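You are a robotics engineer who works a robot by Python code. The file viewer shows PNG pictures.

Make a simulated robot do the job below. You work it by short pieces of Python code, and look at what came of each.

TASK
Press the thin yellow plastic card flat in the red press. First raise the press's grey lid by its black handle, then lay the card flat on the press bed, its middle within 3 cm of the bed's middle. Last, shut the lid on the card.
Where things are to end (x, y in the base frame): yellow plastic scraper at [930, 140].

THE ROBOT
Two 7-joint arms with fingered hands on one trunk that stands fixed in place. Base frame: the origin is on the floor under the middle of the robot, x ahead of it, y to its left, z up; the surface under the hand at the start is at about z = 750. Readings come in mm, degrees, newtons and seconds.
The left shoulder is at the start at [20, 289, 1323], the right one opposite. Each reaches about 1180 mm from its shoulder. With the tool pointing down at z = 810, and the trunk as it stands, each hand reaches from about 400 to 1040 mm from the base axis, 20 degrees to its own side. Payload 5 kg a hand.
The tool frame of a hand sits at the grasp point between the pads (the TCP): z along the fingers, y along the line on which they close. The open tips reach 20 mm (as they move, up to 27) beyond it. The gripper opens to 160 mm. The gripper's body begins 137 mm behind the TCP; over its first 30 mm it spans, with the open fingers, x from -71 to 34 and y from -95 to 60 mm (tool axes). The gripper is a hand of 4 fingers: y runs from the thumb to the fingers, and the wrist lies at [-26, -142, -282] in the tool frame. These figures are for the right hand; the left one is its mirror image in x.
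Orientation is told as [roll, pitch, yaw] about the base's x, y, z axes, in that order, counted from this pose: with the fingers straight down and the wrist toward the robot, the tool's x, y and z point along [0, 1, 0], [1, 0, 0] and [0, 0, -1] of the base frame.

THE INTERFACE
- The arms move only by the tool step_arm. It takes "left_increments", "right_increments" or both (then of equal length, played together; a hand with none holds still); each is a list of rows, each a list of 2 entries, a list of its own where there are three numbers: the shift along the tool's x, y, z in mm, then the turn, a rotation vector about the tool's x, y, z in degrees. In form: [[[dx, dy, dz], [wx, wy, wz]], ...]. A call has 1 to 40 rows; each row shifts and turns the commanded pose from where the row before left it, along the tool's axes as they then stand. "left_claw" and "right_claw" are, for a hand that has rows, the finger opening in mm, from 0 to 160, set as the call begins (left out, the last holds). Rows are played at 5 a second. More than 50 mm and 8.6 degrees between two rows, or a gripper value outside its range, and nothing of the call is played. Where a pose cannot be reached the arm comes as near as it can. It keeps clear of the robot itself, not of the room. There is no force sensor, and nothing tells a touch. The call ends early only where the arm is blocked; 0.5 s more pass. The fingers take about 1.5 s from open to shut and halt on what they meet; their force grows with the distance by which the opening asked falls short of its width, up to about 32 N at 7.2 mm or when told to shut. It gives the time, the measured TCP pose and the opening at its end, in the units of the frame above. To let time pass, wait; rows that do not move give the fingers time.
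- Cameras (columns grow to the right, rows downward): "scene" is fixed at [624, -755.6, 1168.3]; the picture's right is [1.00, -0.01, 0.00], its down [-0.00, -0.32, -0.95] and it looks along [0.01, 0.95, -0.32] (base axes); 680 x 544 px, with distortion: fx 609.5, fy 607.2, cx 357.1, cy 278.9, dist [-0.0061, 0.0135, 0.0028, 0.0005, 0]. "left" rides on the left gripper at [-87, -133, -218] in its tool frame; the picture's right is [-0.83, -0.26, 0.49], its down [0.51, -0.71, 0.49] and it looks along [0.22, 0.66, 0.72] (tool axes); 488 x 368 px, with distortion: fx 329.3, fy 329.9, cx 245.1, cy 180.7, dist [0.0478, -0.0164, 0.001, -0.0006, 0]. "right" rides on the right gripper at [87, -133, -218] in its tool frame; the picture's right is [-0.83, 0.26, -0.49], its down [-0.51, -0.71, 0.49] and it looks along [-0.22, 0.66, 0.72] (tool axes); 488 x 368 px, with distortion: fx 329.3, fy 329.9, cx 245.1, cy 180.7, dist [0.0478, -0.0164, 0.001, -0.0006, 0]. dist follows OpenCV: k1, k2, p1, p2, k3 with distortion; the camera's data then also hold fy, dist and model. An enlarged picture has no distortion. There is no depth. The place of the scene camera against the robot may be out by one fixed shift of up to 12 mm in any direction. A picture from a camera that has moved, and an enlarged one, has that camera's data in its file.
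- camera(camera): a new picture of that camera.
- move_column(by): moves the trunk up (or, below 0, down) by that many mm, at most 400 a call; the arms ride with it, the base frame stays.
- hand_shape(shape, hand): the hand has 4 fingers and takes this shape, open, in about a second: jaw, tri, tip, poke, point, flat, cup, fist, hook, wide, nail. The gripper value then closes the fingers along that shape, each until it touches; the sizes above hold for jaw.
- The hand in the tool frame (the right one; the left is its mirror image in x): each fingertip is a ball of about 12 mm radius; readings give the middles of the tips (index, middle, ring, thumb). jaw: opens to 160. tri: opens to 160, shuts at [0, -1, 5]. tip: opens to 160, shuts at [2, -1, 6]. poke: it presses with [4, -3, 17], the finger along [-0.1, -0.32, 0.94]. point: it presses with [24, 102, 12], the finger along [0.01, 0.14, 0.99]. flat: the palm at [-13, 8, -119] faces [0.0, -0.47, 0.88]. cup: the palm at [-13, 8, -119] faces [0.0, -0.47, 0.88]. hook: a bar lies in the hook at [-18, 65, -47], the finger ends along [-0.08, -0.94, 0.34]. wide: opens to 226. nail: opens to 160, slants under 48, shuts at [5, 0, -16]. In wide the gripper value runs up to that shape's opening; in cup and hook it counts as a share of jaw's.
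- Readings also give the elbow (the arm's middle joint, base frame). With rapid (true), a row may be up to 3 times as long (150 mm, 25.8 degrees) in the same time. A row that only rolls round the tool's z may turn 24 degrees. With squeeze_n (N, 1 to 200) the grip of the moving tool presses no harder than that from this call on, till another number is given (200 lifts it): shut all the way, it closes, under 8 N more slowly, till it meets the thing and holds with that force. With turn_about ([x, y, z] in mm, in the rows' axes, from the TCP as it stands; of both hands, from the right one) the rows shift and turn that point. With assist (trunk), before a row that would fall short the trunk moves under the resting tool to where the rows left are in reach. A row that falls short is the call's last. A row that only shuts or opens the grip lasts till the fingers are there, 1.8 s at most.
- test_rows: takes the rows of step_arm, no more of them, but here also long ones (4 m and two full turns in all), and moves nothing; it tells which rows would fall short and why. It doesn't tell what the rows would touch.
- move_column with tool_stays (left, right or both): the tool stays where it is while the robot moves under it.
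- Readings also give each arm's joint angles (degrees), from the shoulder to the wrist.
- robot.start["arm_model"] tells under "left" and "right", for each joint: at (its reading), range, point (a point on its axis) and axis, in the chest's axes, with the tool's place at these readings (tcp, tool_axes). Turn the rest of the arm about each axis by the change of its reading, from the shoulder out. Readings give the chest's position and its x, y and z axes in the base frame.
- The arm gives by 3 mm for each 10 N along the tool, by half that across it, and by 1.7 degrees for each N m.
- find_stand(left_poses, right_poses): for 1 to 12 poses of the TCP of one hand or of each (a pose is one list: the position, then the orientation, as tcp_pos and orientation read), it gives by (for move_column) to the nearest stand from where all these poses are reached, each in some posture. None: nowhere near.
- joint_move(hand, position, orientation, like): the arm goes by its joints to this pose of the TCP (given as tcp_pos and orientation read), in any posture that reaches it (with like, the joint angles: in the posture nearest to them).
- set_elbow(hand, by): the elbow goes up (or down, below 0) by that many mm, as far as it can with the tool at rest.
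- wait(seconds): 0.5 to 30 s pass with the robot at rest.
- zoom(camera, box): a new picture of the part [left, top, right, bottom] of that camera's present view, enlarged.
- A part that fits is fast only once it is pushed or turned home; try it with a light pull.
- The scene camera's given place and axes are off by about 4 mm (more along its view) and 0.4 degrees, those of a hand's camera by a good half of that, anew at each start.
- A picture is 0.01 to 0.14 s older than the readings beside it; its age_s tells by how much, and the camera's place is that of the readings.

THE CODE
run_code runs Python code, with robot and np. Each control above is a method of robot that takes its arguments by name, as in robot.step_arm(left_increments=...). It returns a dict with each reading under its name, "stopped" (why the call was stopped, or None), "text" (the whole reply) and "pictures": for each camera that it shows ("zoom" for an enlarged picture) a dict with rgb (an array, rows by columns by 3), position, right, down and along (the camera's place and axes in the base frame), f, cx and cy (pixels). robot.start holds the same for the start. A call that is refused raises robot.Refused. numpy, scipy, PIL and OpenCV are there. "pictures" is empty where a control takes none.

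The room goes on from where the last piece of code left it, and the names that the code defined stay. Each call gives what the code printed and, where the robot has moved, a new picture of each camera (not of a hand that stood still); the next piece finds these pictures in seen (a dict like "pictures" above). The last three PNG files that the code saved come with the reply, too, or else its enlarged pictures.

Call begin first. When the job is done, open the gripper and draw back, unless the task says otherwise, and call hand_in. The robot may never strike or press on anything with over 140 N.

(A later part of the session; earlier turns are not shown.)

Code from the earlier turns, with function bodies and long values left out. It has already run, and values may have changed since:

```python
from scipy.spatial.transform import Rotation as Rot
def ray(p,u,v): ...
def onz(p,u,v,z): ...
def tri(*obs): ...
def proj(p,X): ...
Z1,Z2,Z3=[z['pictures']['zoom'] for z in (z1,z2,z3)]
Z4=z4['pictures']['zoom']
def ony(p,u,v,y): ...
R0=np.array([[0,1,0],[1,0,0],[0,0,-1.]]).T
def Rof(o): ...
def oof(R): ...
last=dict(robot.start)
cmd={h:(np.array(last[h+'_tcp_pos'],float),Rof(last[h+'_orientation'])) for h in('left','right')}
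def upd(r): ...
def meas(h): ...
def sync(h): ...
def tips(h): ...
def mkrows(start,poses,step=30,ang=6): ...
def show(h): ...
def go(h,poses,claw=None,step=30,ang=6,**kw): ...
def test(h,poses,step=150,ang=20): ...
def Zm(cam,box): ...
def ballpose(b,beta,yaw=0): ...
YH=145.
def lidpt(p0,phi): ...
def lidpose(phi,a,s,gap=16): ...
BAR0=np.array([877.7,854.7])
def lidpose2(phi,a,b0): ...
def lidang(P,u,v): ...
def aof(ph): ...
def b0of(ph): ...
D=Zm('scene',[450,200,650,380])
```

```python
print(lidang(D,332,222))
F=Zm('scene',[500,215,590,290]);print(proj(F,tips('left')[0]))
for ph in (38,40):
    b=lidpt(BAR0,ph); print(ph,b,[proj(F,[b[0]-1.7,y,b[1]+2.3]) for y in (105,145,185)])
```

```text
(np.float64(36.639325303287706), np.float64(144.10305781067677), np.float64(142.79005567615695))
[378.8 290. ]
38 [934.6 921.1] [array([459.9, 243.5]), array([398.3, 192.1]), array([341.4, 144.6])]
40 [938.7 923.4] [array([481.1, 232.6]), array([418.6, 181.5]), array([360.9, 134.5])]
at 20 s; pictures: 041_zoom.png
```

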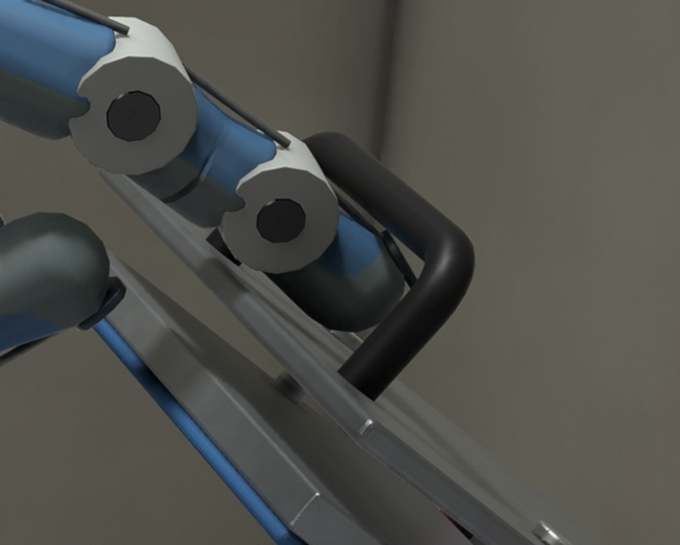

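```python
def aof(ph): return np.interp(ph,[0,10,25,40,75,100],[34,26,14,6,0,-4])
r=go('left',[lidpose2(ph,aof(ph),b0of(ph)) for ph in np.arange(42.5,75.1,2.5)],step=8); print(tips('left')[0],last['left_fingertips'][0], lidpt(b0of(75),75))
D=Zm('scene',[470,180,680,380]);print(proj(D,tips('left')[0]))
```

```text
left t 23.8 pos [901.0, 169.6, 911.8] ori [0.0, -6.9, -0.1] open 153.6 | cmd [901.9 170.1 914. ] [ 0. -7.  0.] | stopped None
   joints [115.6, -10.2, -1.2, 76.9, 21.3, 5.7, -11.3] elbow [431.9, 209.6, 1485.1]
[1000.1  145.5  925.1] [-23.9, 100.0, -1.3] [1000.8  926.5]
[399.  164.6]
at 24 s; pictures: scene, left, 043_zoom.png
```

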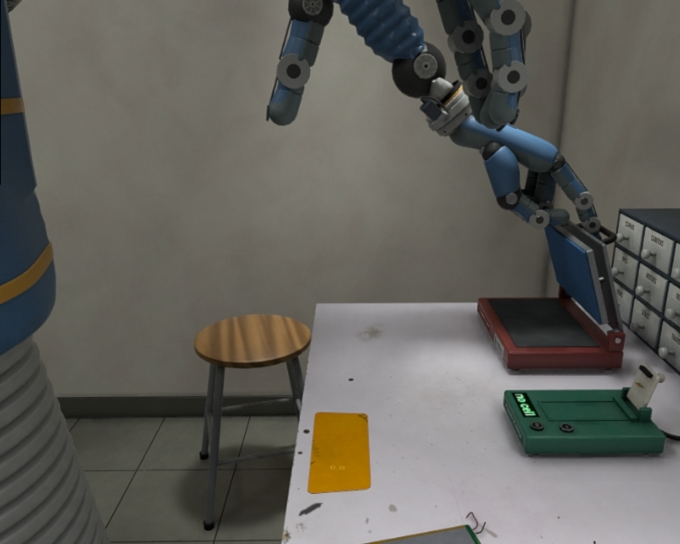

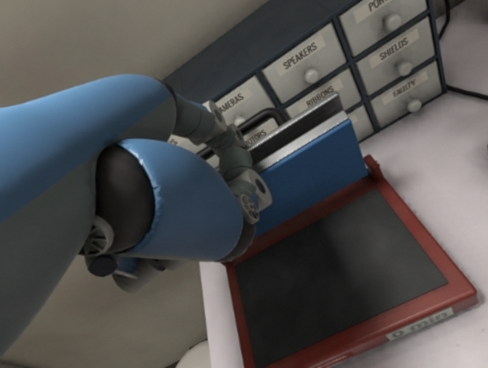

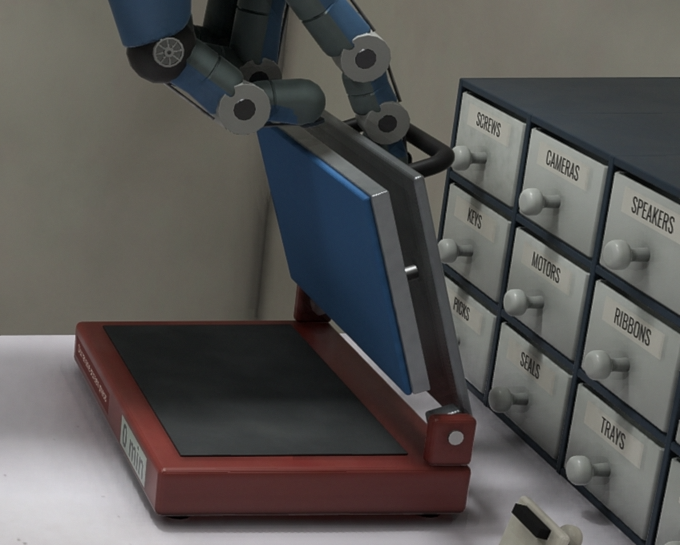

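```python
print(lidang(D,422,177))
r=go('left',[lidpose2(ph,aof(ph),b0of(ph)) for ph in np.arange(77.5,90.1,2.5)],step=8); print(tips('left')[0],last['left_fingertips'][0], lidpt(b0of(90),90))
D=Zm('scene',[540,190,680,370]);print(proj(D,tips('left')[0]))
```

```text
(np.float64(71.42838929992008), np.float64(141.90037715103048), np.float64(142.79005567615695))
left t 25.6 pos [931.8, 168.7, 932.5] ori [0.0, 5.9, 0.0] open 0.0 | cmd [932.9 170.1 932.2] [0.  5.6 0. ] | stopped None
   joints [108.6, -13.5, -13.0, 53.3, 22.7, -25.6, -4.6] elbow [444.3, 190.5, 1432.4]
[1032.9  144.4  922.7] [-24.3, 101.6, -0.6] [1032.2  922.8]
[388.5 157.6]
at 26 s; pictures: scene, left, 046_zoom.png
```

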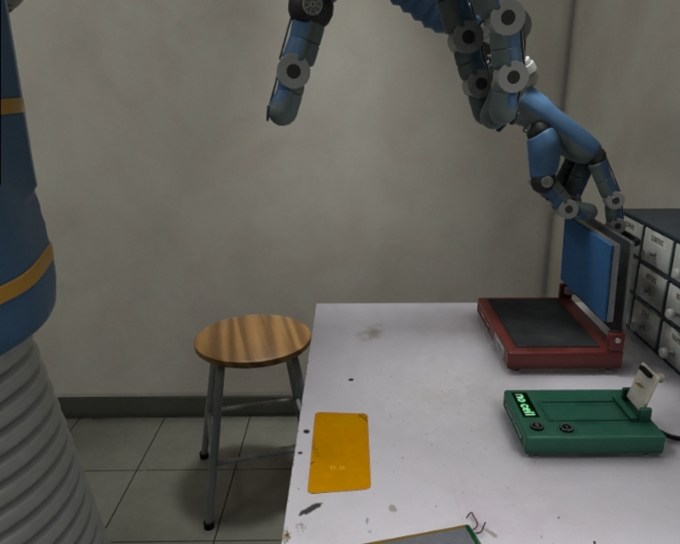

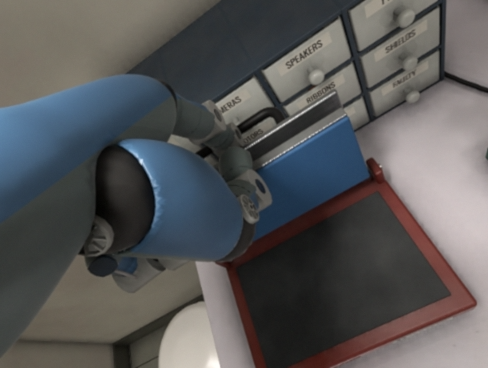

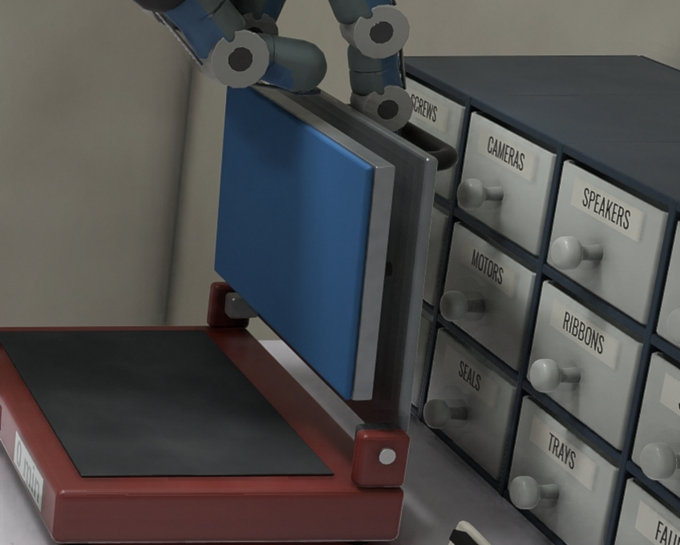

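```python
print(lidang(D,436,157))
r=go('left',[lidpose2(ph,aof(ph),b0of(ph)) for ph in (91.5,93,94.5,96)],step=8); print(tips('left')[0],last['left_fingertips'][0], lidpt(b0of(96),96))
D=Zm('scene',[540,190,680,370]);print(proj(D,tips('left')[0]))
```

```text
(np.float64(87.1334381407016), np.float64(142.99526472494415), np.float64(142.79005567615695))
left t 27.6 pos [945.9, 170.0, 937.4] ori [-0.2, 10.7, 0.1] open 0.0 | cmd [946.3 170.1 937.2] [ 0.  10.6  0. ] | stopped None
   joints [102.5, -12.0, -16.5, 38.0, 21.0, -39.5, -0.7] elbow [456.2, 204.6, 1385.4]
[1044.5  146.6  919.5] [-23.6, 100.2, -0.6] [1044.3  919.1]
[408.5 162.4]
at 28 s; pictures: scene, left, 049_zoom.png
```

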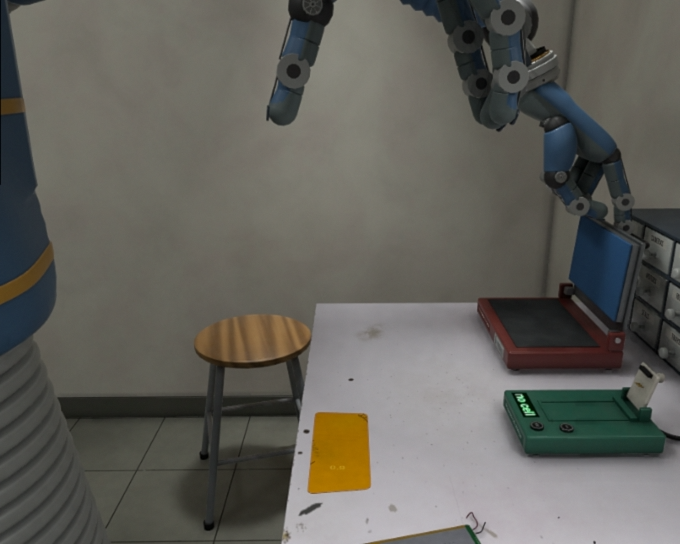

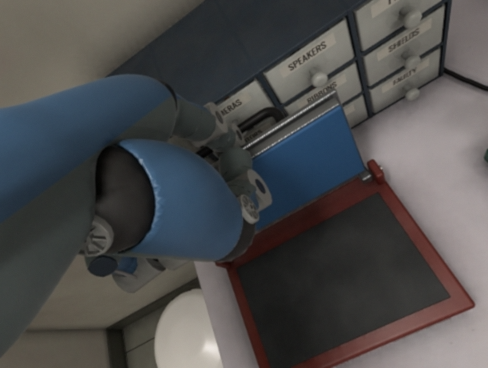

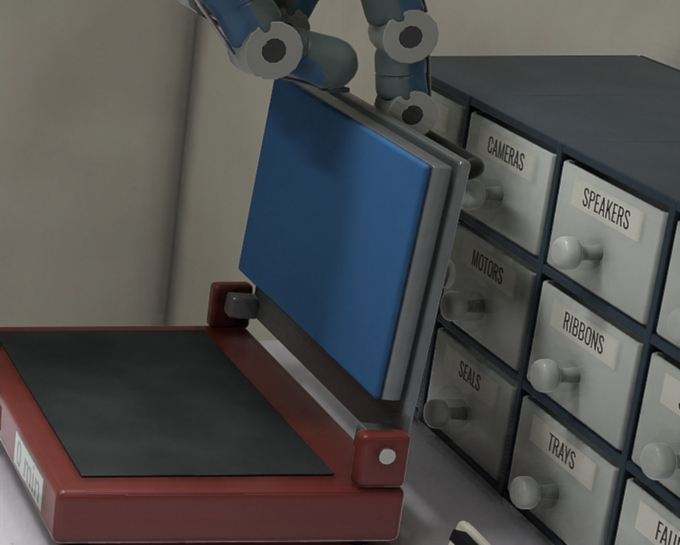

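```python
print(lidang(D,470,164))
r=go('left',[lidpose2(ph,92.6-ph,b0of(ph)) for ph in (97,98,99)],step=8); print(tips('left')[0],last['left_fingertips'][0], lidpt(b0of(99),99))
D=Zm('scene',[540,190,680,370]);print(proj(D,tips('left')[0]))
F=Zm('left',[190,70,370,210])
```

```text
(np.float64(93.67090727293731), np.float64(141.48104783266996), np.float64(142.79005567615695))
left t 28.6 pos [951.0, 170.1, 936.1] ori [-0.2, 10.6, -0.1] open 153.4 | cmd [952.2 170.1 934.8] [ 0.  10.6  0. ] | stopped None
   joints [100.5, -11.4, -17.1, 34.0, 20.5, -41.4, 0.1] elbow [459.6, 212.9, 1370.4]
[1049.   145.   918.1] [-24.9, 99.7, -0.3] [1050.2  916.7]
[418.2 165.7]
at 29 s; pictures: scene, left, 052_zoom.png, 053_zoom.png
```

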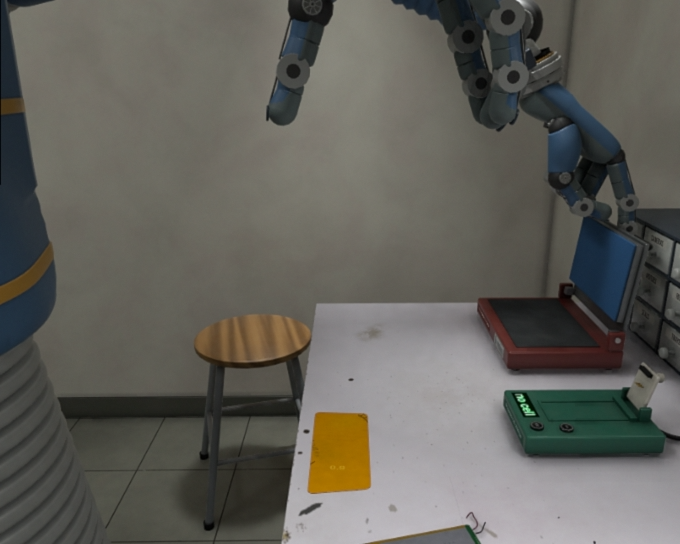

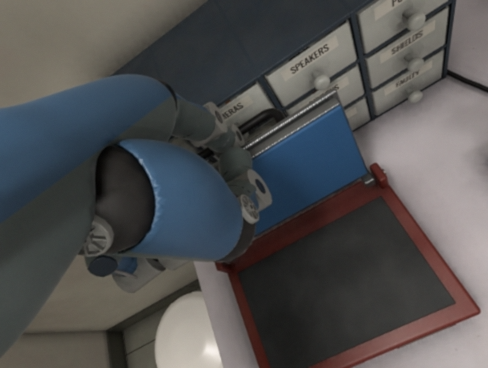

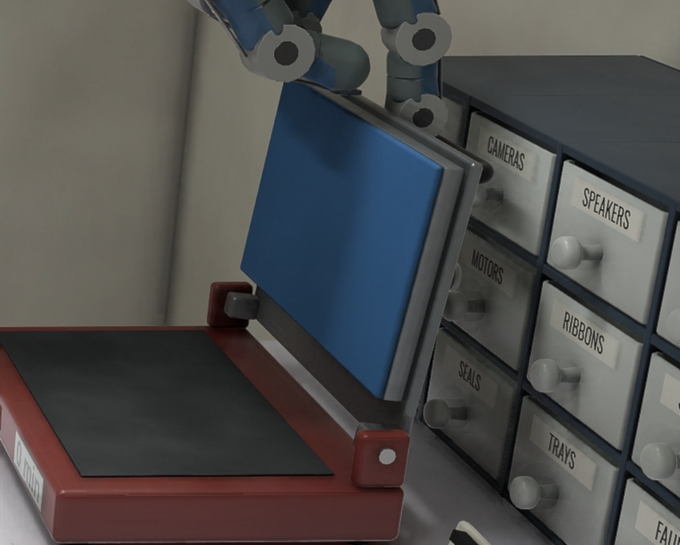

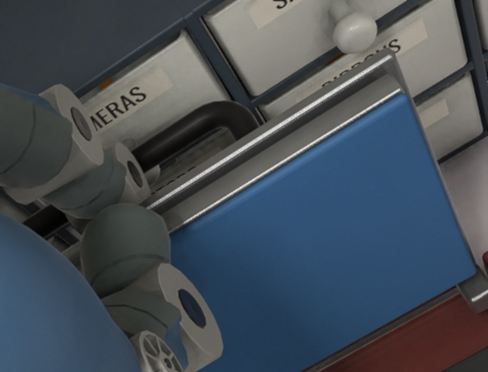

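```python
print(lidang(D,481,167))
def lp3(ph,y,b0,beta):
    b=lidpt(b0,ph); return ballpose([b[0],y,b[1]],beta)
r=go('left',[lp3(99,165,[884,835],-10.6),lp3(100.5,165,[883,835],-10.6),lp3(102,165,[883,835],-10.6)],step=6); print(tips('left')[0],last['left_fingertips'][0], lidpt([883,835],102))
D=Zm('scene',[540,190,680,370]);print(proj(D,tips('left')[0]))
F=Zm('left',[190,70,370,210])
```

```text
(np.float64(95.85992133330065), np.float64(141.06310475854693), np.float64(142.79005567615695))
left t 30.3 pos [958.8, 188.9, 933.8] ori [-0.2, 10.8, 0.0] open 153.4 | cmd [958.3 189.1 934.1] [ 0.  10.6  0. ] | stopped None
   joints [99.3, -9.6, -17.0, 31.6, 20.2, -42.5, -0.9] elbow [461.6, 227.8, 1362.2]
[1056.8  164.   915.5] [-24.9, 99.7, -0.3] [1056.4  916. ]
[416.7 160.9]
at 30 s; pictures: scene, left, 056_zoom.png, 057_zoom.png
```

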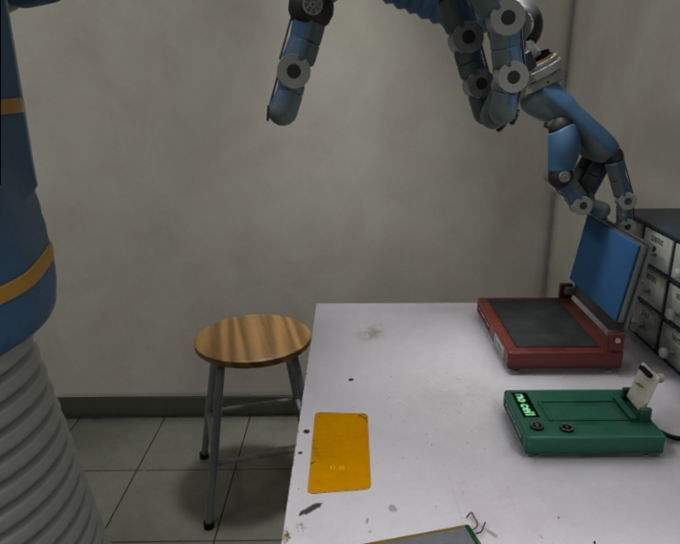

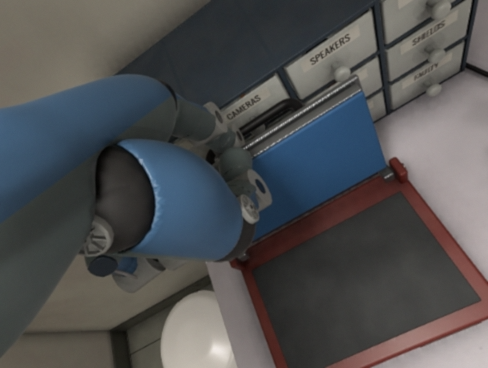

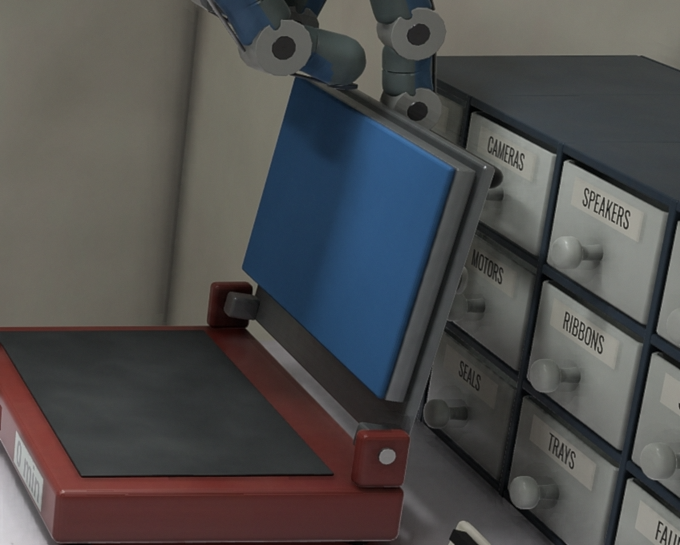

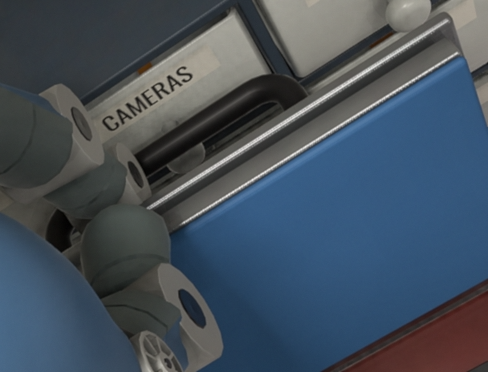

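```python
print(lidang(D,493,170))
r=go('left',[lp3(101.5,165,[873,835],-10.6),lp3(101.5,165,[855,835],-10.6),lp3(101.5,165,[835,835],-8)],step=3); print(tips('left')[0],last['left_fingertips'][0])
upd(robot.wait(seconds=1.5))
D=Zm('scene',[540,190,680,370]);print(proj(D,tips('left')[0]))
F=Zm('left',[190,100,400,260])
```

```text
(np.float64(98.24112527460069), np.float64(140.9624677442015), np.float64(142.79005567615695))
left t 34.0 pos [965.7, 190.3, 978.4] ori [-0.1, 8.1, 0.2] open 153.4 | cmd [966.2 189.1 977.1] [0. 8. 0.] | stopped None
   joints [104.7, -10.3, -16.0, 37.3, 20.5, -39.7, -1.8] elbow [455.4, 219.9, 1404.7]
[1064.4  168.1  964.4] [-22.5, 99.6, 0.0]
[441.9  66.9]
at 36 s; pictures: scene, left, 061_zoom.png, 062_zoom.png
```

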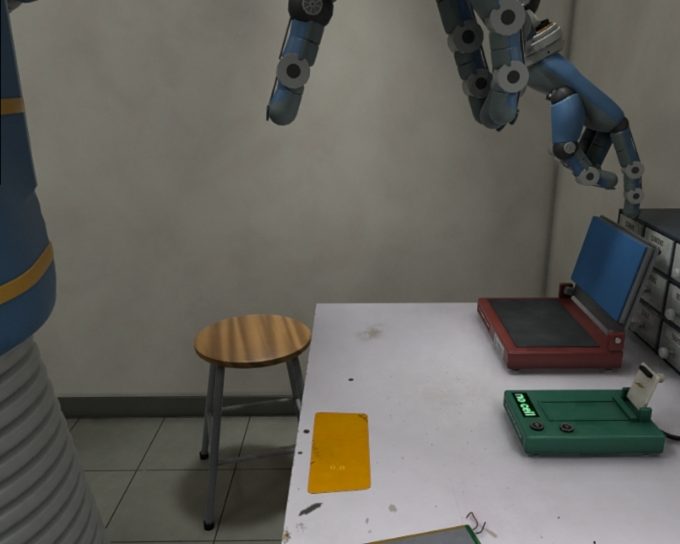

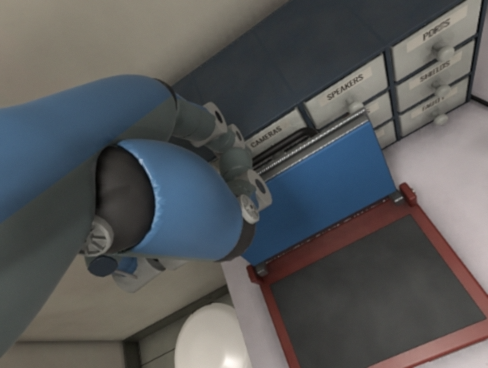

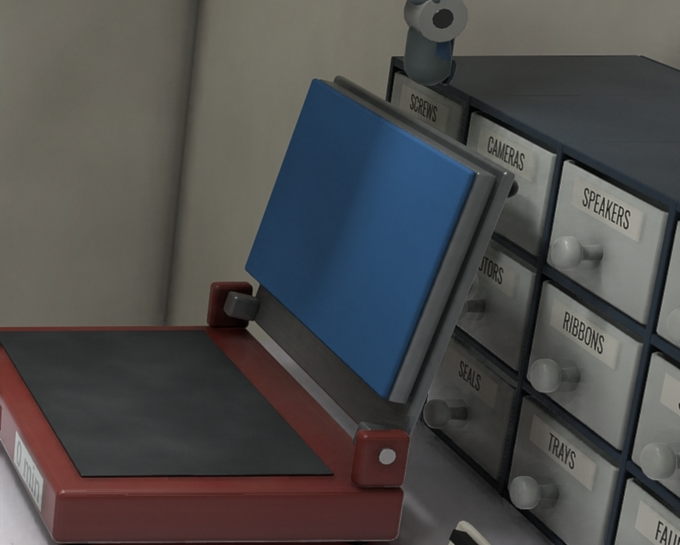

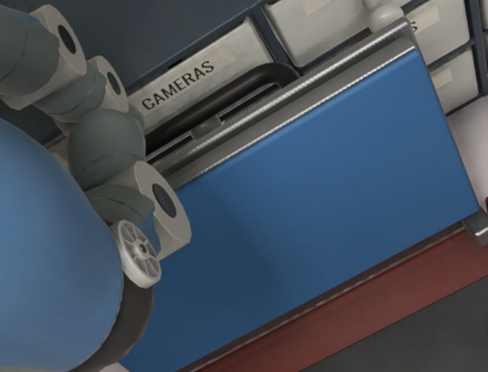

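```python
print(lidang(D,514,175))
r=go('left',[ballpose([1030,165,1010],0),([800,250,1030],[0,0,0])],step=25)
G=Zm('scene',[465,205,665,385])
print({k:v for k,v in r['pictures'].items()}.keys())
L1=robot.camera(camera='left')['pictures']['left']
for X in [(858,50,790),(858,240,790),(985,50,790),(985,240,790)]: print(proj(L1,X))
```

```text
(np.float64(102.38619663844875), np.float64(141.47917606007005), np.float64(142.79005567615695))
left t 37.8 pos [799.9, 248.7, 1030.6] ori [-0.4, -0.5, 0.2] open 153.4 | cmd [ 800.  250. 1030.] [0. 0. 0.] | stopped None
   joints [135.3, -1.5, 0.1, 96.5, 19.5, -0.9, -17.6] elbow [358.5, 277.0, 1617.1]
dict_keys([])
[450.4 209.6]
[319.7 273.4]
[395.3 147. ]
[289.2 206. ]
at 38 s; pictures: scene, left, 065_zoom.png
```

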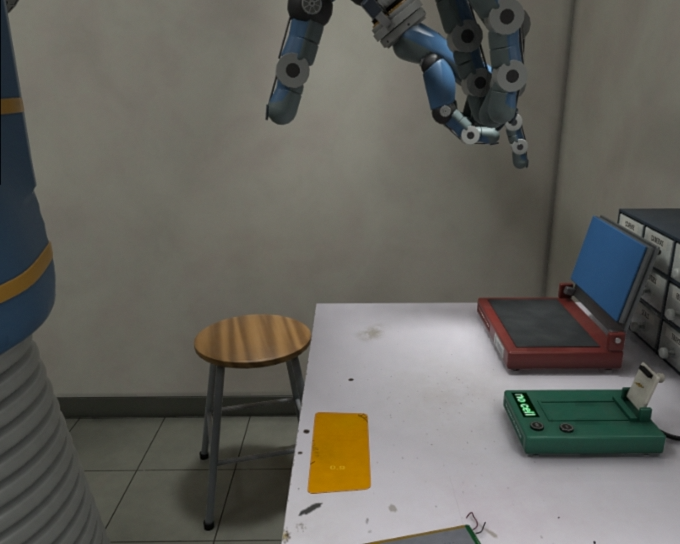

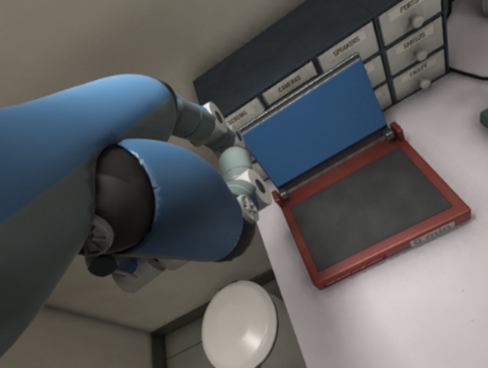

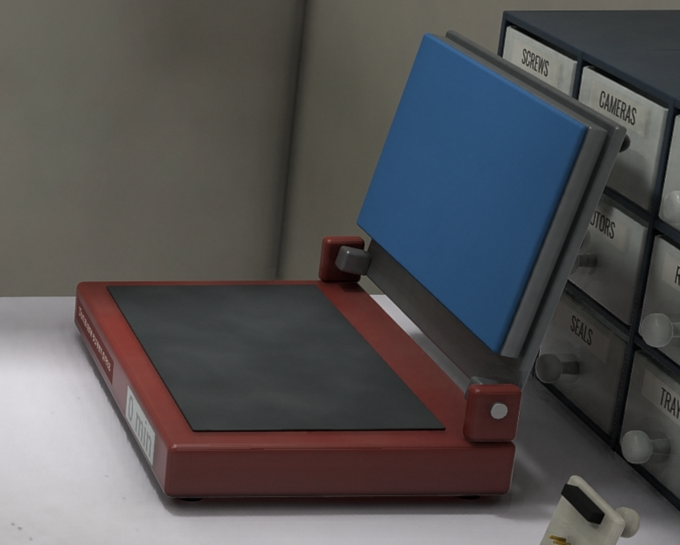

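```python
G2=Zm('left',[260,120,484,290])
```

```text
at 38 s; pictures: 068_zoom.png
```

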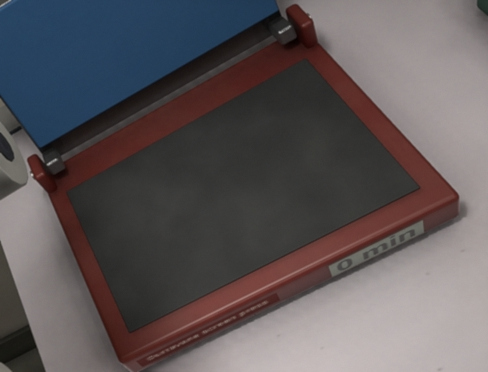

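```python
bed=[tri((G,192,430),(G2,420,188)),tri((G,445,428),(G2,307,59)),tri((G,318,286),(G2,67,191)),tri((G,107,286),(G2,129,332))]
for b in bed: print(b)
print('bed middle',np.mean([b[0] for b in bed],0))
go('left',[([700,370,1080],[0,0,0])])
upd(robot.hand_shape(shape='tri',hand='right')); upd(robot.wait(seconds=0.5)); print(last['right_fingertips'])
sync('right')
r=go('right',[([560,-145,900],[0,0,0])],claw=100); print(last['right_fingertips'])
```

```text
(array([860.6,  45.5, 791.9]), array([0.6, 0.6]))
(array([981.7,  45.1, 792.1]), array([1.3, 1.3]))
(array([983.3, 239.9, 791.7]), array([1.3, 1.3]))
(array([861.2, 240.8, 792.2]), array([0.6, 0.6]))
bed middle [921.7 142.8 792. ]
left t 40.1 pos [700.1, 373.0, 1082.9] ori [-0.1, 0.0, 0.0] open 153.4 | cmd [ 700.  370. 1080.] [0. 0. 0.] | stopped None
   joints [149.0, 12.9, -4.9, 111.7, 11.2, 0.5, -24.8] elbow [273.4, 392.0, 1679.5]
[[14.6, 91.0, 5.1], [-16.2, 91.9, 5.8], [-44.6, -10.4, -87.1], [0.0, -93.5, 2.9]]
right t 44.7 pos [558.6, -145.6, 900.7] ori [0.0, -0.1, -0.1] open 99.7 | cmd [ 560. -145.  900.] [0. 0. 0.] | stopped None
   joints [133.1, -11.0, 11.9, 130.2, 18.3, 36.0, -2.6] elbow [362.2, -196.6, 1594.1]
[[14.1, 61.4, 6.5], [-16.4, 62.0, 6.0], [-44.6, -10.4, -87.1], [-0.1, -64.7, 5.1]]
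at 45 s; pictures: scene, right, left
```

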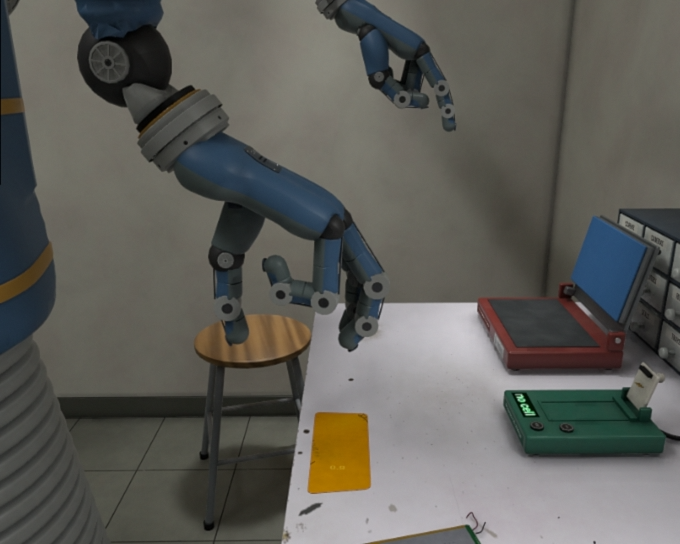

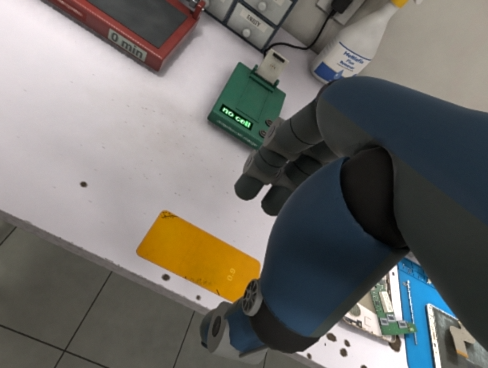

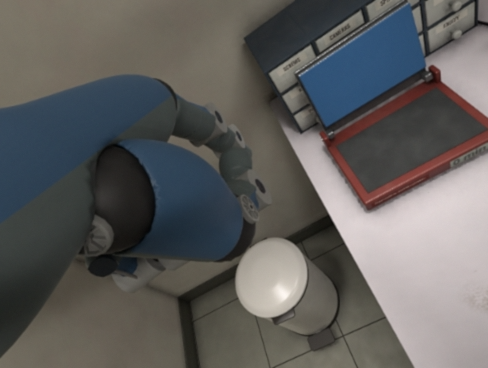

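```python
print(tips('right'))
K1=Zm('scene',[200,280,420,456]); print([proj(K1,t) for t in tips('right')])
K2=Zm('right',[110,165,310,330]); print([proj(K2,t) for t in tips('right')])
```

```text
[[ 620.  -131.6  894.3]
 [ 620.6 -162.1  894.8]
 [ 548.  -190.2  987.8]
 [ 493.9 -145.6  895.5]]
[array([458.6, 161.1]), array([459.8, 195.4]), array([227.5, -35.8]), array([100.8, 175.4])]
[array([328.7,  59.9]), array([391. ,  94.8]), array([612. , 198.7]), array([263.7, 389. ])]
at 45 s; pictures: 074_zoom.png, 075_zoom.png
```

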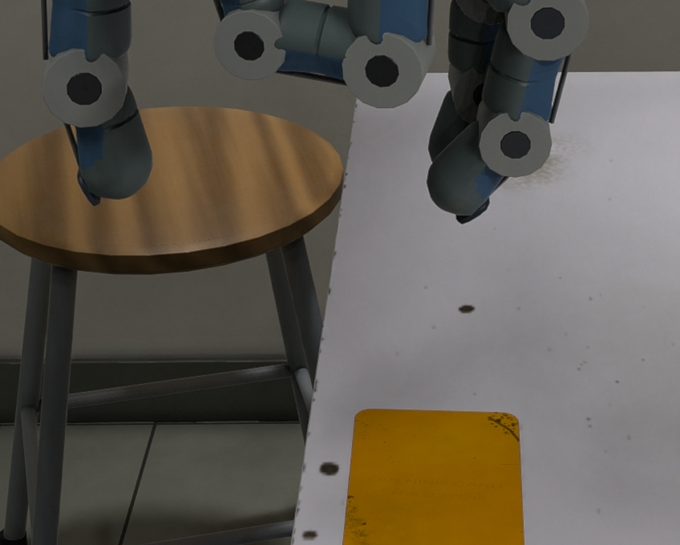

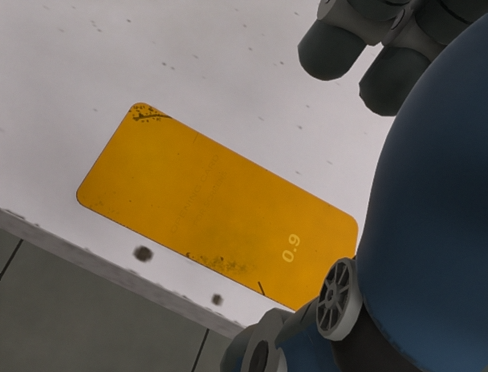

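```python
print('spot1',tri((K1,329,468),(K2,143,254)),tri((Z4,130,362),(K2,143,254)))
print('spot2',tri((K1,310,535),(K2,217,299)))
print('corner',tri((K1,516,416),(K2,137,103)),tri((K1,357,411),(K2,77,198)),tri((Z2,375,369),(K2,358,223)))
print('scratch',tri((Z2,186,278),(K2,259,282)))
for z in (750,753,756):
    print(z,'scene card',[onz(Z2,u,v,z+1)[:2] for u,v in [(187,110),(367,114),(378,372),(161,388)]],'edge',[onz(Z2,u,v,z)[:2] for u,v in [(152,0),(78,544)]])
    print(z,'right card',[onz(K2,u,v,z+1)[:2] for u,v in [(72,201),(136,98),(362,222),(270,296)]],'edge',[onz(K2,u,v,z)[:2] for u,v in [(0,208),(236,325)]])
```

```text
spot1 (array([ 568.8, -118.2,  758.3]), array([0.1, 0.1])) (array([ 573.7, -119.7,  746.8]), array([0.4, 0.4]))
spot2 (array([ 565. , -161.5,  757.9]), array([0.3, 0.3]))
corner (array([642.2, -80.6, 757.9]), array([0.5, 0.5])) (array([578. , -77.5, 759.4]), array([0.6, 0.6])) (array([ 642.2, -225.4,  758. ]), array([0.5, 0.5]))
scratch (array([ 582.5, -179.3,  758.6]), array([0.2, 0.2]))
750 scene card [array([575.9, -62.9]), array([644.4, -66.4]), array([ 643.9, -217.4]), array([ 577. , -224.4])] edge [array([556.1,  26.8]), array([ 558.3, -289. ])]
750 right card [array([579.7, -76.3]), array([648.2, -79.4]), array([ 647.8, -231.1]), array([ 581.9, -190.1])] edge [array([561.6, -48.8]), array([ 560.8, -177.8])]
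753 scene card [array([576.3, -67.8]), array([644.3, -71.3]), array([ 643.7, -221.3]), array([ 577.3, -228.2])] edge [array([556.6,  21.2]), array([ 558.8, -292.3])]
753 right card [array([578.5, -76.2]), array([646.4, -79.2]), array([ 646. , -229.7]), array([ 580.6, -189. ])] edge [array([560.5, -48.9]), array([ 559.7, -176.9])]
756 scene card [array([576.6, -72.8]), array([644.1, -76.3]), array([ 643.6, -225.2]), array([ 577.7, -232. ])] edge [array([557.1,  15.6]), array([ 559.3, -295.7])]
756 right card [array([577.2, -76. ]), array([644.6, -79.1]), array([ 644.2, -228.3]), array([ 579.3, -187.9])] edge [array([559.4, -49. ]), array([ 558.6, -175.9])]
at 45 s; pictures: none, as the robot has not moved
```

```python
TIPR=np.array([-0.8,91.5,5.5])
def fpose(b,beta,yaw=0,t=TIPR):
    R=Rof([0,-beta,yaw]); return (np.array(b,float)-R@t,R)
def asl(P): return list(map(float,P[0]))+list(map(float,oof(P[1])))
YC=-151.
for beta in (50,60,70,80):
    try:
        r=robot.find_stand(right_poses=[asl(fpose([630,YC,768],15)),asl(fpose([585,YC,768],15)),[545,YC,756,0,-beta,0],[500,YC,756,0,-beta,0],[550,YC,830,0,-beta,0]])
        print(beta,r['text'])
    except Exception as e: print(beta,e)
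print(robot.find_stand(right_poses=[[913,143,825,0,-50,0],[850,143,900,0,-50,0]])['text'])
```

```text
50 by: 0.0
60 by: 0.0
70 by: 0.0
80 by: 0.0
by: -300.0
at 45 s; pictures: scene
```

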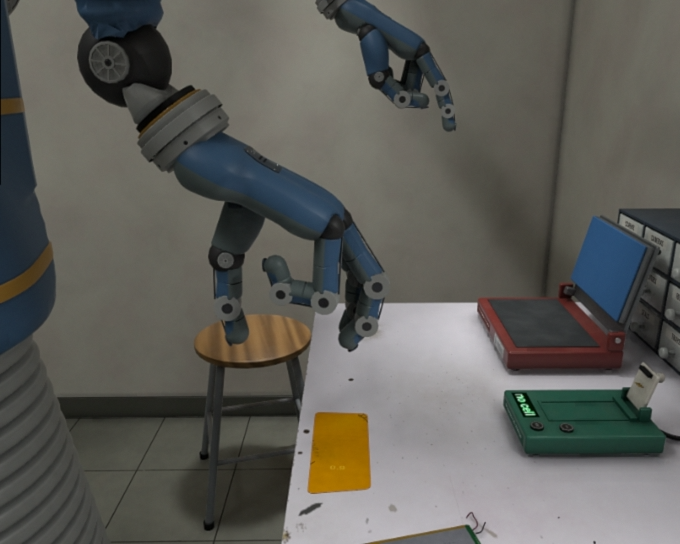

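```python
def Rg(theta,psi): return (Rot.from_euler('y',theta,degrees=True)*Rot.from_euler('z',psi,degrees=True)*Rot.from_euler('y',-90,degrees=True)).as_matrix()@R0
for psi in (0,10,20,30):
    a=robot.find_stand(right_poses=[asl(([913,143,825],Rg(40,psi))),asl(([850,143,880],Rg(40,psi)))])['text']
    b=[robot.find_stand(right_poses=[asl(([545,YC,756],Rg(th,psi))),asl(([500,YC,756],Rg(th,psi)))])['text'] for th in (10,20,30)]
    print(psi,a,b)
for th in (15,30):
  for psi in (0,20):
    print('---',th,psi); test('right',[fpose([630,YC,800],15),([520,YC,800],Rg(th,psi)),([520,YC,756],Rg(th,psi)),([545,YC,756],Rg(th,psi))])
```

```text
0 by: -300.0 ['by: -100.0', 'by: 0.0', 'by: 0.0']
10 by: -300.0 ['by: -100.0', 'by: 0.0', 'by: 0.0']
20 by: -300.0 ['by: -100.0', 'by: 0.0', 'by: 0.0']
30 by: -300.0 ['by: -100.0', 'by: 0.0', 'by: 0.0']
--- 15 0
every row is in reach
right fingertips at the last pose, as now bent (base frame): [[565.0, -135.0, 816.0], [565.0, -166.0, 816.0], [457.0, -195.0, 769.0], [532.0, -150.0, 695.0]]
--- 15 20
every row is in reach
right fingertips at the last pose, as now bent (base frame): [[560.0, -134.0, 817.0], [570.0, -163.0, 815.0], [477.0, -222.0, 764.0], [532.0, -148.0, 695.0]]
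--- 30 0
every row is in reach
right fingertips at the last pose, as now bent (base frame): [[580.0, -135.0, 809.0], [580.0, -166.0, 808.0], [463.0, -195.0, 792.0], [516.0, -150.0, 700.0]]
--- 30 20
every row is in reach
right fingertips at the last pose, as now bent (base frame): [[575.0, -134.0, 811.0], [584.0, -163.0, 806.0], [481.0, -222.0, 781.0], [516.0, -148.0, 700.0]]
at 45 s; pictures: scene
```

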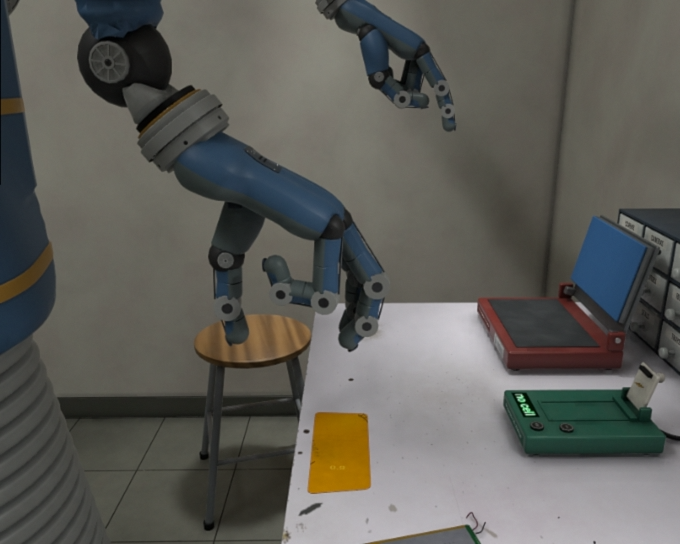

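```python
r=go('right',[([620,-145,900],[0,-20,0])],claw=0); upd(robot.wait(seconds=1)); print(last['right_fingertips'],last['right_opening'])
K3=Zm('scene',[210,180,430,356]); print([proj(K3,t) for t in tips('right')]); print(proj(K3,meas('right')[0]))
```

```text
right t 46.1 pos [618.2, -143.8, 901.3] ori [0.2, -19.9, 0.0] open 66.8 | cmd [ 620. -145.  900.] [  0. -20.   0.] | stopped None
   joints [123.2, -10.9, 11.9, 129.9, 16.7, 65.5, -1.9] elbow [406.0, -195.0, 1537.8]
[[14.8, 26.6, 6.5], [-15.3, 26.0, 6.8], [-44.6, -10.4, -87.1], [0.9, -33.1, 4.7]] 31.2
[array([497.5, 442.4]), array([499. , 477.9]), array([295.8, 298.1]), array([339.5, 506.5])]
[422.  466.8]
at 47 s; pictures: scene, right, 105_zoom.png
```

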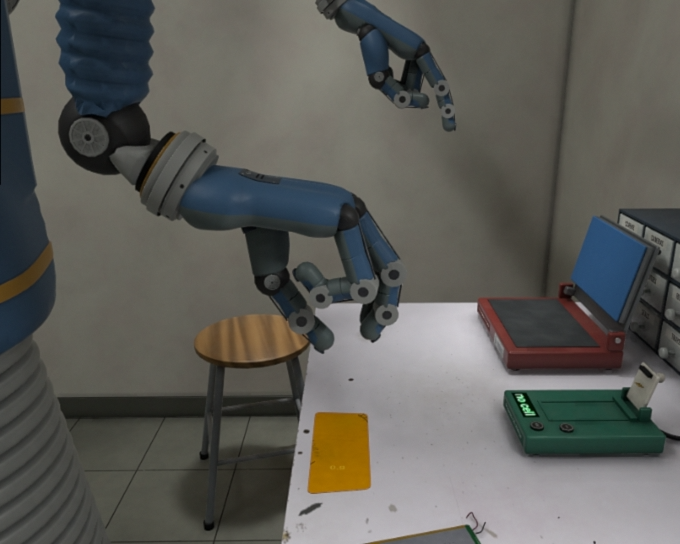

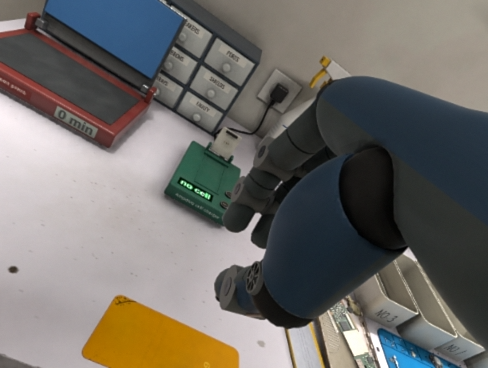

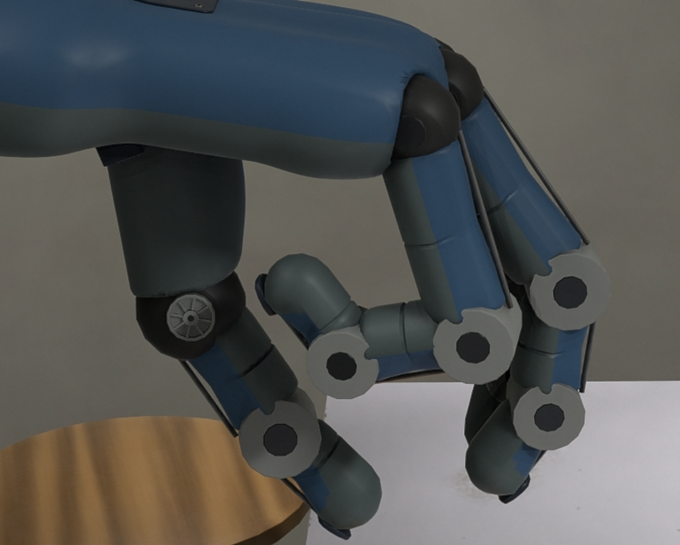

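```python
def grip(h,w,n=1,**kw):
    r=upd(robot.step_arm(**{h+'_increments':[[[0,0,0],[0,0,0]]]*n,h+'_claw':w},**kw)); print('t',last['time'],'open',last[h+'_opening'],last[h+'_fingertips'],'pos',last[h+'_tcp_pos'],r['stopped']); return r
grip('right',0); upd(robot.wait(seconds=1)); print(last['right_fingertips'],last['right_opening'])
K3=Zm('scene',[210,200,430,376]); print([proj(K3,t) for t in tips('right')]); print(proj(K3,meas('right')[0]))
```

```text
t 48.8 open 0.0 [[15.8, 6.0, 6.5], [-15.4, 5.0, 4.9], [-44.2, -11.0, -93.6], [0.2, -7.1, 3.2]] pos [618.1, -143.7, 901.2] None
[[15.8, 6.0, 6.5], [-14.7, 5.7, 6.0], [-45.5, -8.5, -100.6], [0.8, -7.4, 3.6]] 0.0
[array([443.9, 397.6]), array([443. , 431.9]), array([284.7, 196.9]), array([405.8, 419.5])]
[421.8 405.1]
at 50 s; pictures: scene, right, 109_zoom.png
```

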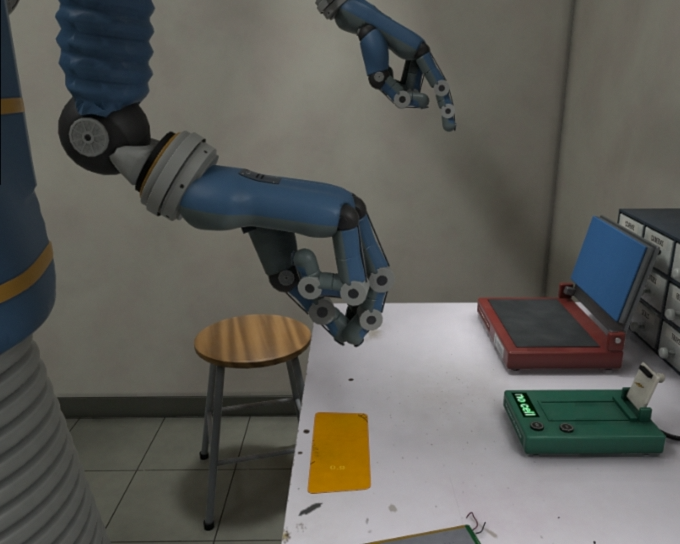

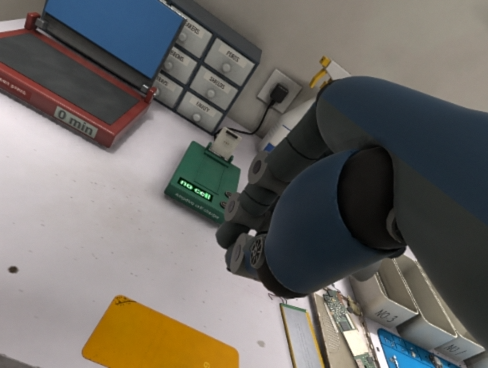

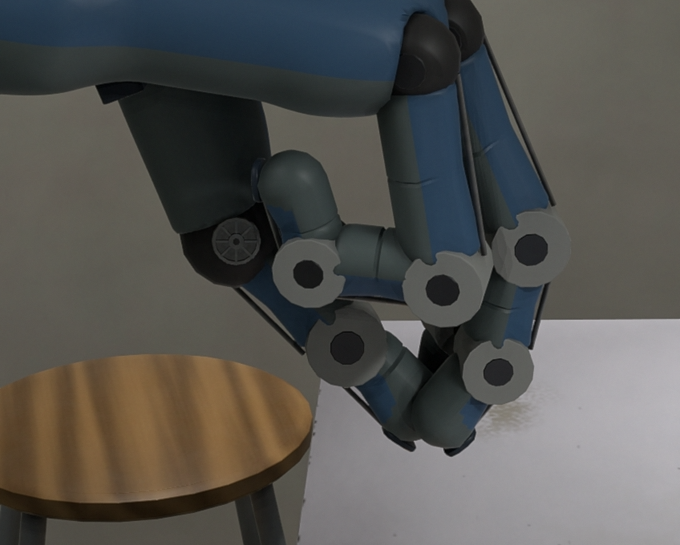

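```python
grip('right',160); grip('right',160)
TIPR=np.mean(np.array(last['right_fingertips'])[:2],0); print(TIPR)
test('right',[fpose([628,YC,850],20,t=TIPR),fpose([628,YC,765],20,t=TIPR),fpose([580,YC,765],20,t=TIPR)])
r=go('right',[fpose([628,YC,850],20,t=TIPR),fpose([628,YC,790],20,t=TIPR)],step=15); print(tips('right'))
K=Zm('scene',[270,370,450,514]); print([proj(K,t) for t in tips('right')])
```

```text
t 57.2 open 152.4 [[14.8, 90.2, 6.0], [-15.4, 92.4, 6.3], [-45.1, -10.7, -85.6], [-0.4, -93.0, 2.7]] pos [618.1, -143.6, 901.1] None
t 57.6 open 152.4 [[14.8, 90.2, 6.0], [-15.4, 92.4, 6.3], [-45.1, -10.7, -85.6], [-0.4, -93.0, 2.7]] pos [618.1, -143.6, 901.1] None
[-0.3 91.3  6.2]
every row is in reach
right fingertips at the last pose, as now bent (base frame): [[577.0, -134.0, 766.0], [580.0, -164.0, 766.0], [451.0, -194.0, 818.0], [404.0, -149.0, 706.0]]
right t 60.7 pos [539.0, -149.7, 766.8] ori [0.0, -19.9, 0.0] open 152.4 | cmd [ 540.1 -150.7  764.6] [  0. -20.   0.] | stopped None
   joints [100.4, -11.0, 10.0, 125.9, 14.9, 84.1, -1.4] elbow [457.5, -199.2, 1367.1]
[[ 625.9 -134.9  791.9]
 [ 628.  -165.1  792.3]
 [ 499.8 -194.8  843.6]
 [ 452.5 -150.1  732.6]]
[array([316.4, 166.4]), array([324.1, 219.3]), array([-140.9,  119.5]), array([-244.2,  363.2])]
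at 61 s; pictures: scene, right, 115_zoom.png
```

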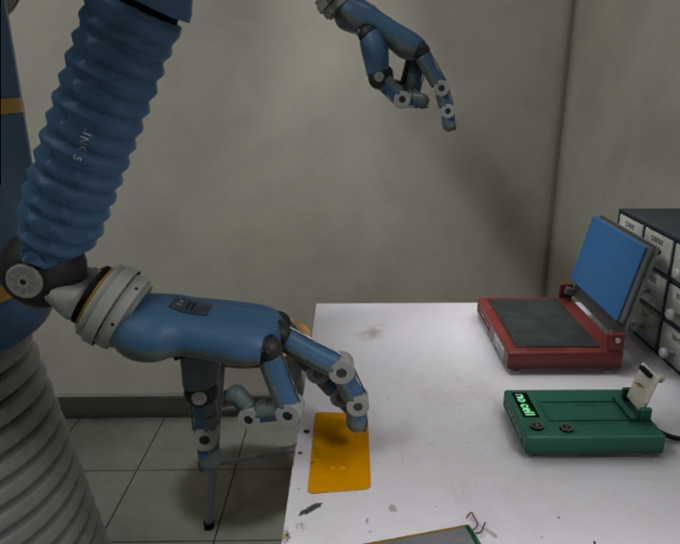

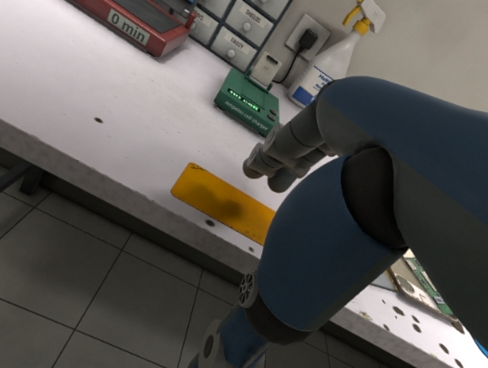

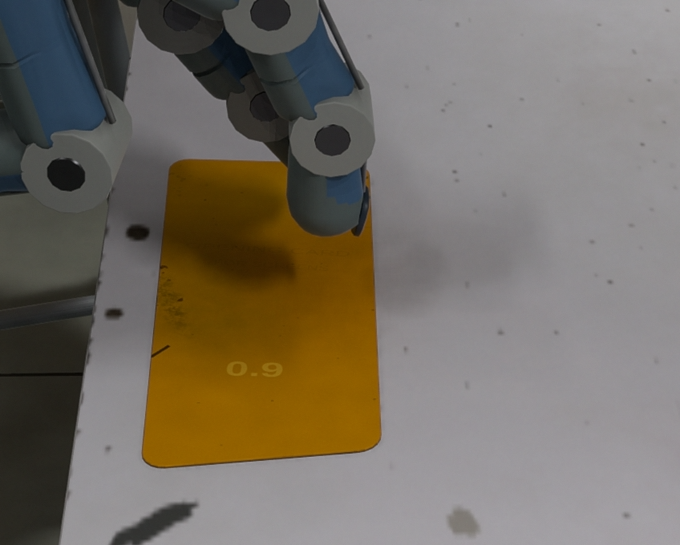

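```python
def quiet(h,poses,**kw):
    import io,contextlib
    with contextlib.redirect_stdout(io.StringIO()) as f: r=go(h,poses,**kw)
    if r['stopped']: print(f.getvalue())
    return r
for z in (780,774,771,768,766):
    r=quiet('right',[fpose([628,YC,z],25,t=TIPR)],step=5,ang=3)
    print(z,'tips',tips('right')[:2].ravel(),'dTCP',meas('right')[0]-cmd['right'][0],last['right_orientation'],last['right_fingertips'][:2])
K=Zm('scene',[300,400,410,488]); print([proj(K,t) for t in tips('right')])
K2=Zm('right',[190,120,320,220])
```

```text
780 tips [ 625.3 -134.2  781.7  627.4 -164.4  782.4] dTCP [-1.6  1.7  1.9] [0.0, -25.1, 0.0] [[14.8, 90.2, 6.0], [-15.4, 92.4, 6.3]]
774 tips [ 625.2 -135.4  775.   627.3 -165.6  775.7] dTCP [-1.8  0.5  1.3] [-0.1, -25.0, 0.0] [[14.8, 90.2, 6.0], [-15.4, 92.4, 6.3]]
771 tips [ 626.5 -135.   773.7  628.6 -165.2  774.4] dTCP [-0.5  0.9  3. ] [-0.1, -25.0, 0.0] [[14.8, 90.2, 6.0], [-15.4, 92.4, 6.3]]
768 tips [ 626.9 -135.1  769.5  629.  -165.3  770.2] dTCP [-0.1  0.8  1.8] [-0.1, -25.0, 0.0] [[14.8, 90.2, 6.0], [-15.4, 92.4, 6.3]]
766 tips [ 625.  -134.7  768.1  627.1 -164.9  768.8] dTCP [-2.   1.2  2.4] [-0.1, -25.0, 0.0] [[14.8, 90.2, 6.0], [-15.4, 92.4, 6.3]]
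[array([327.8, 195.5]), array([339.8, 284.6]), array([-432.1,  189.5]), array([-542.8,  579.8])]
at 67 s; pictures: scene, right, 122_zoom.png, 123_zoom.png
```

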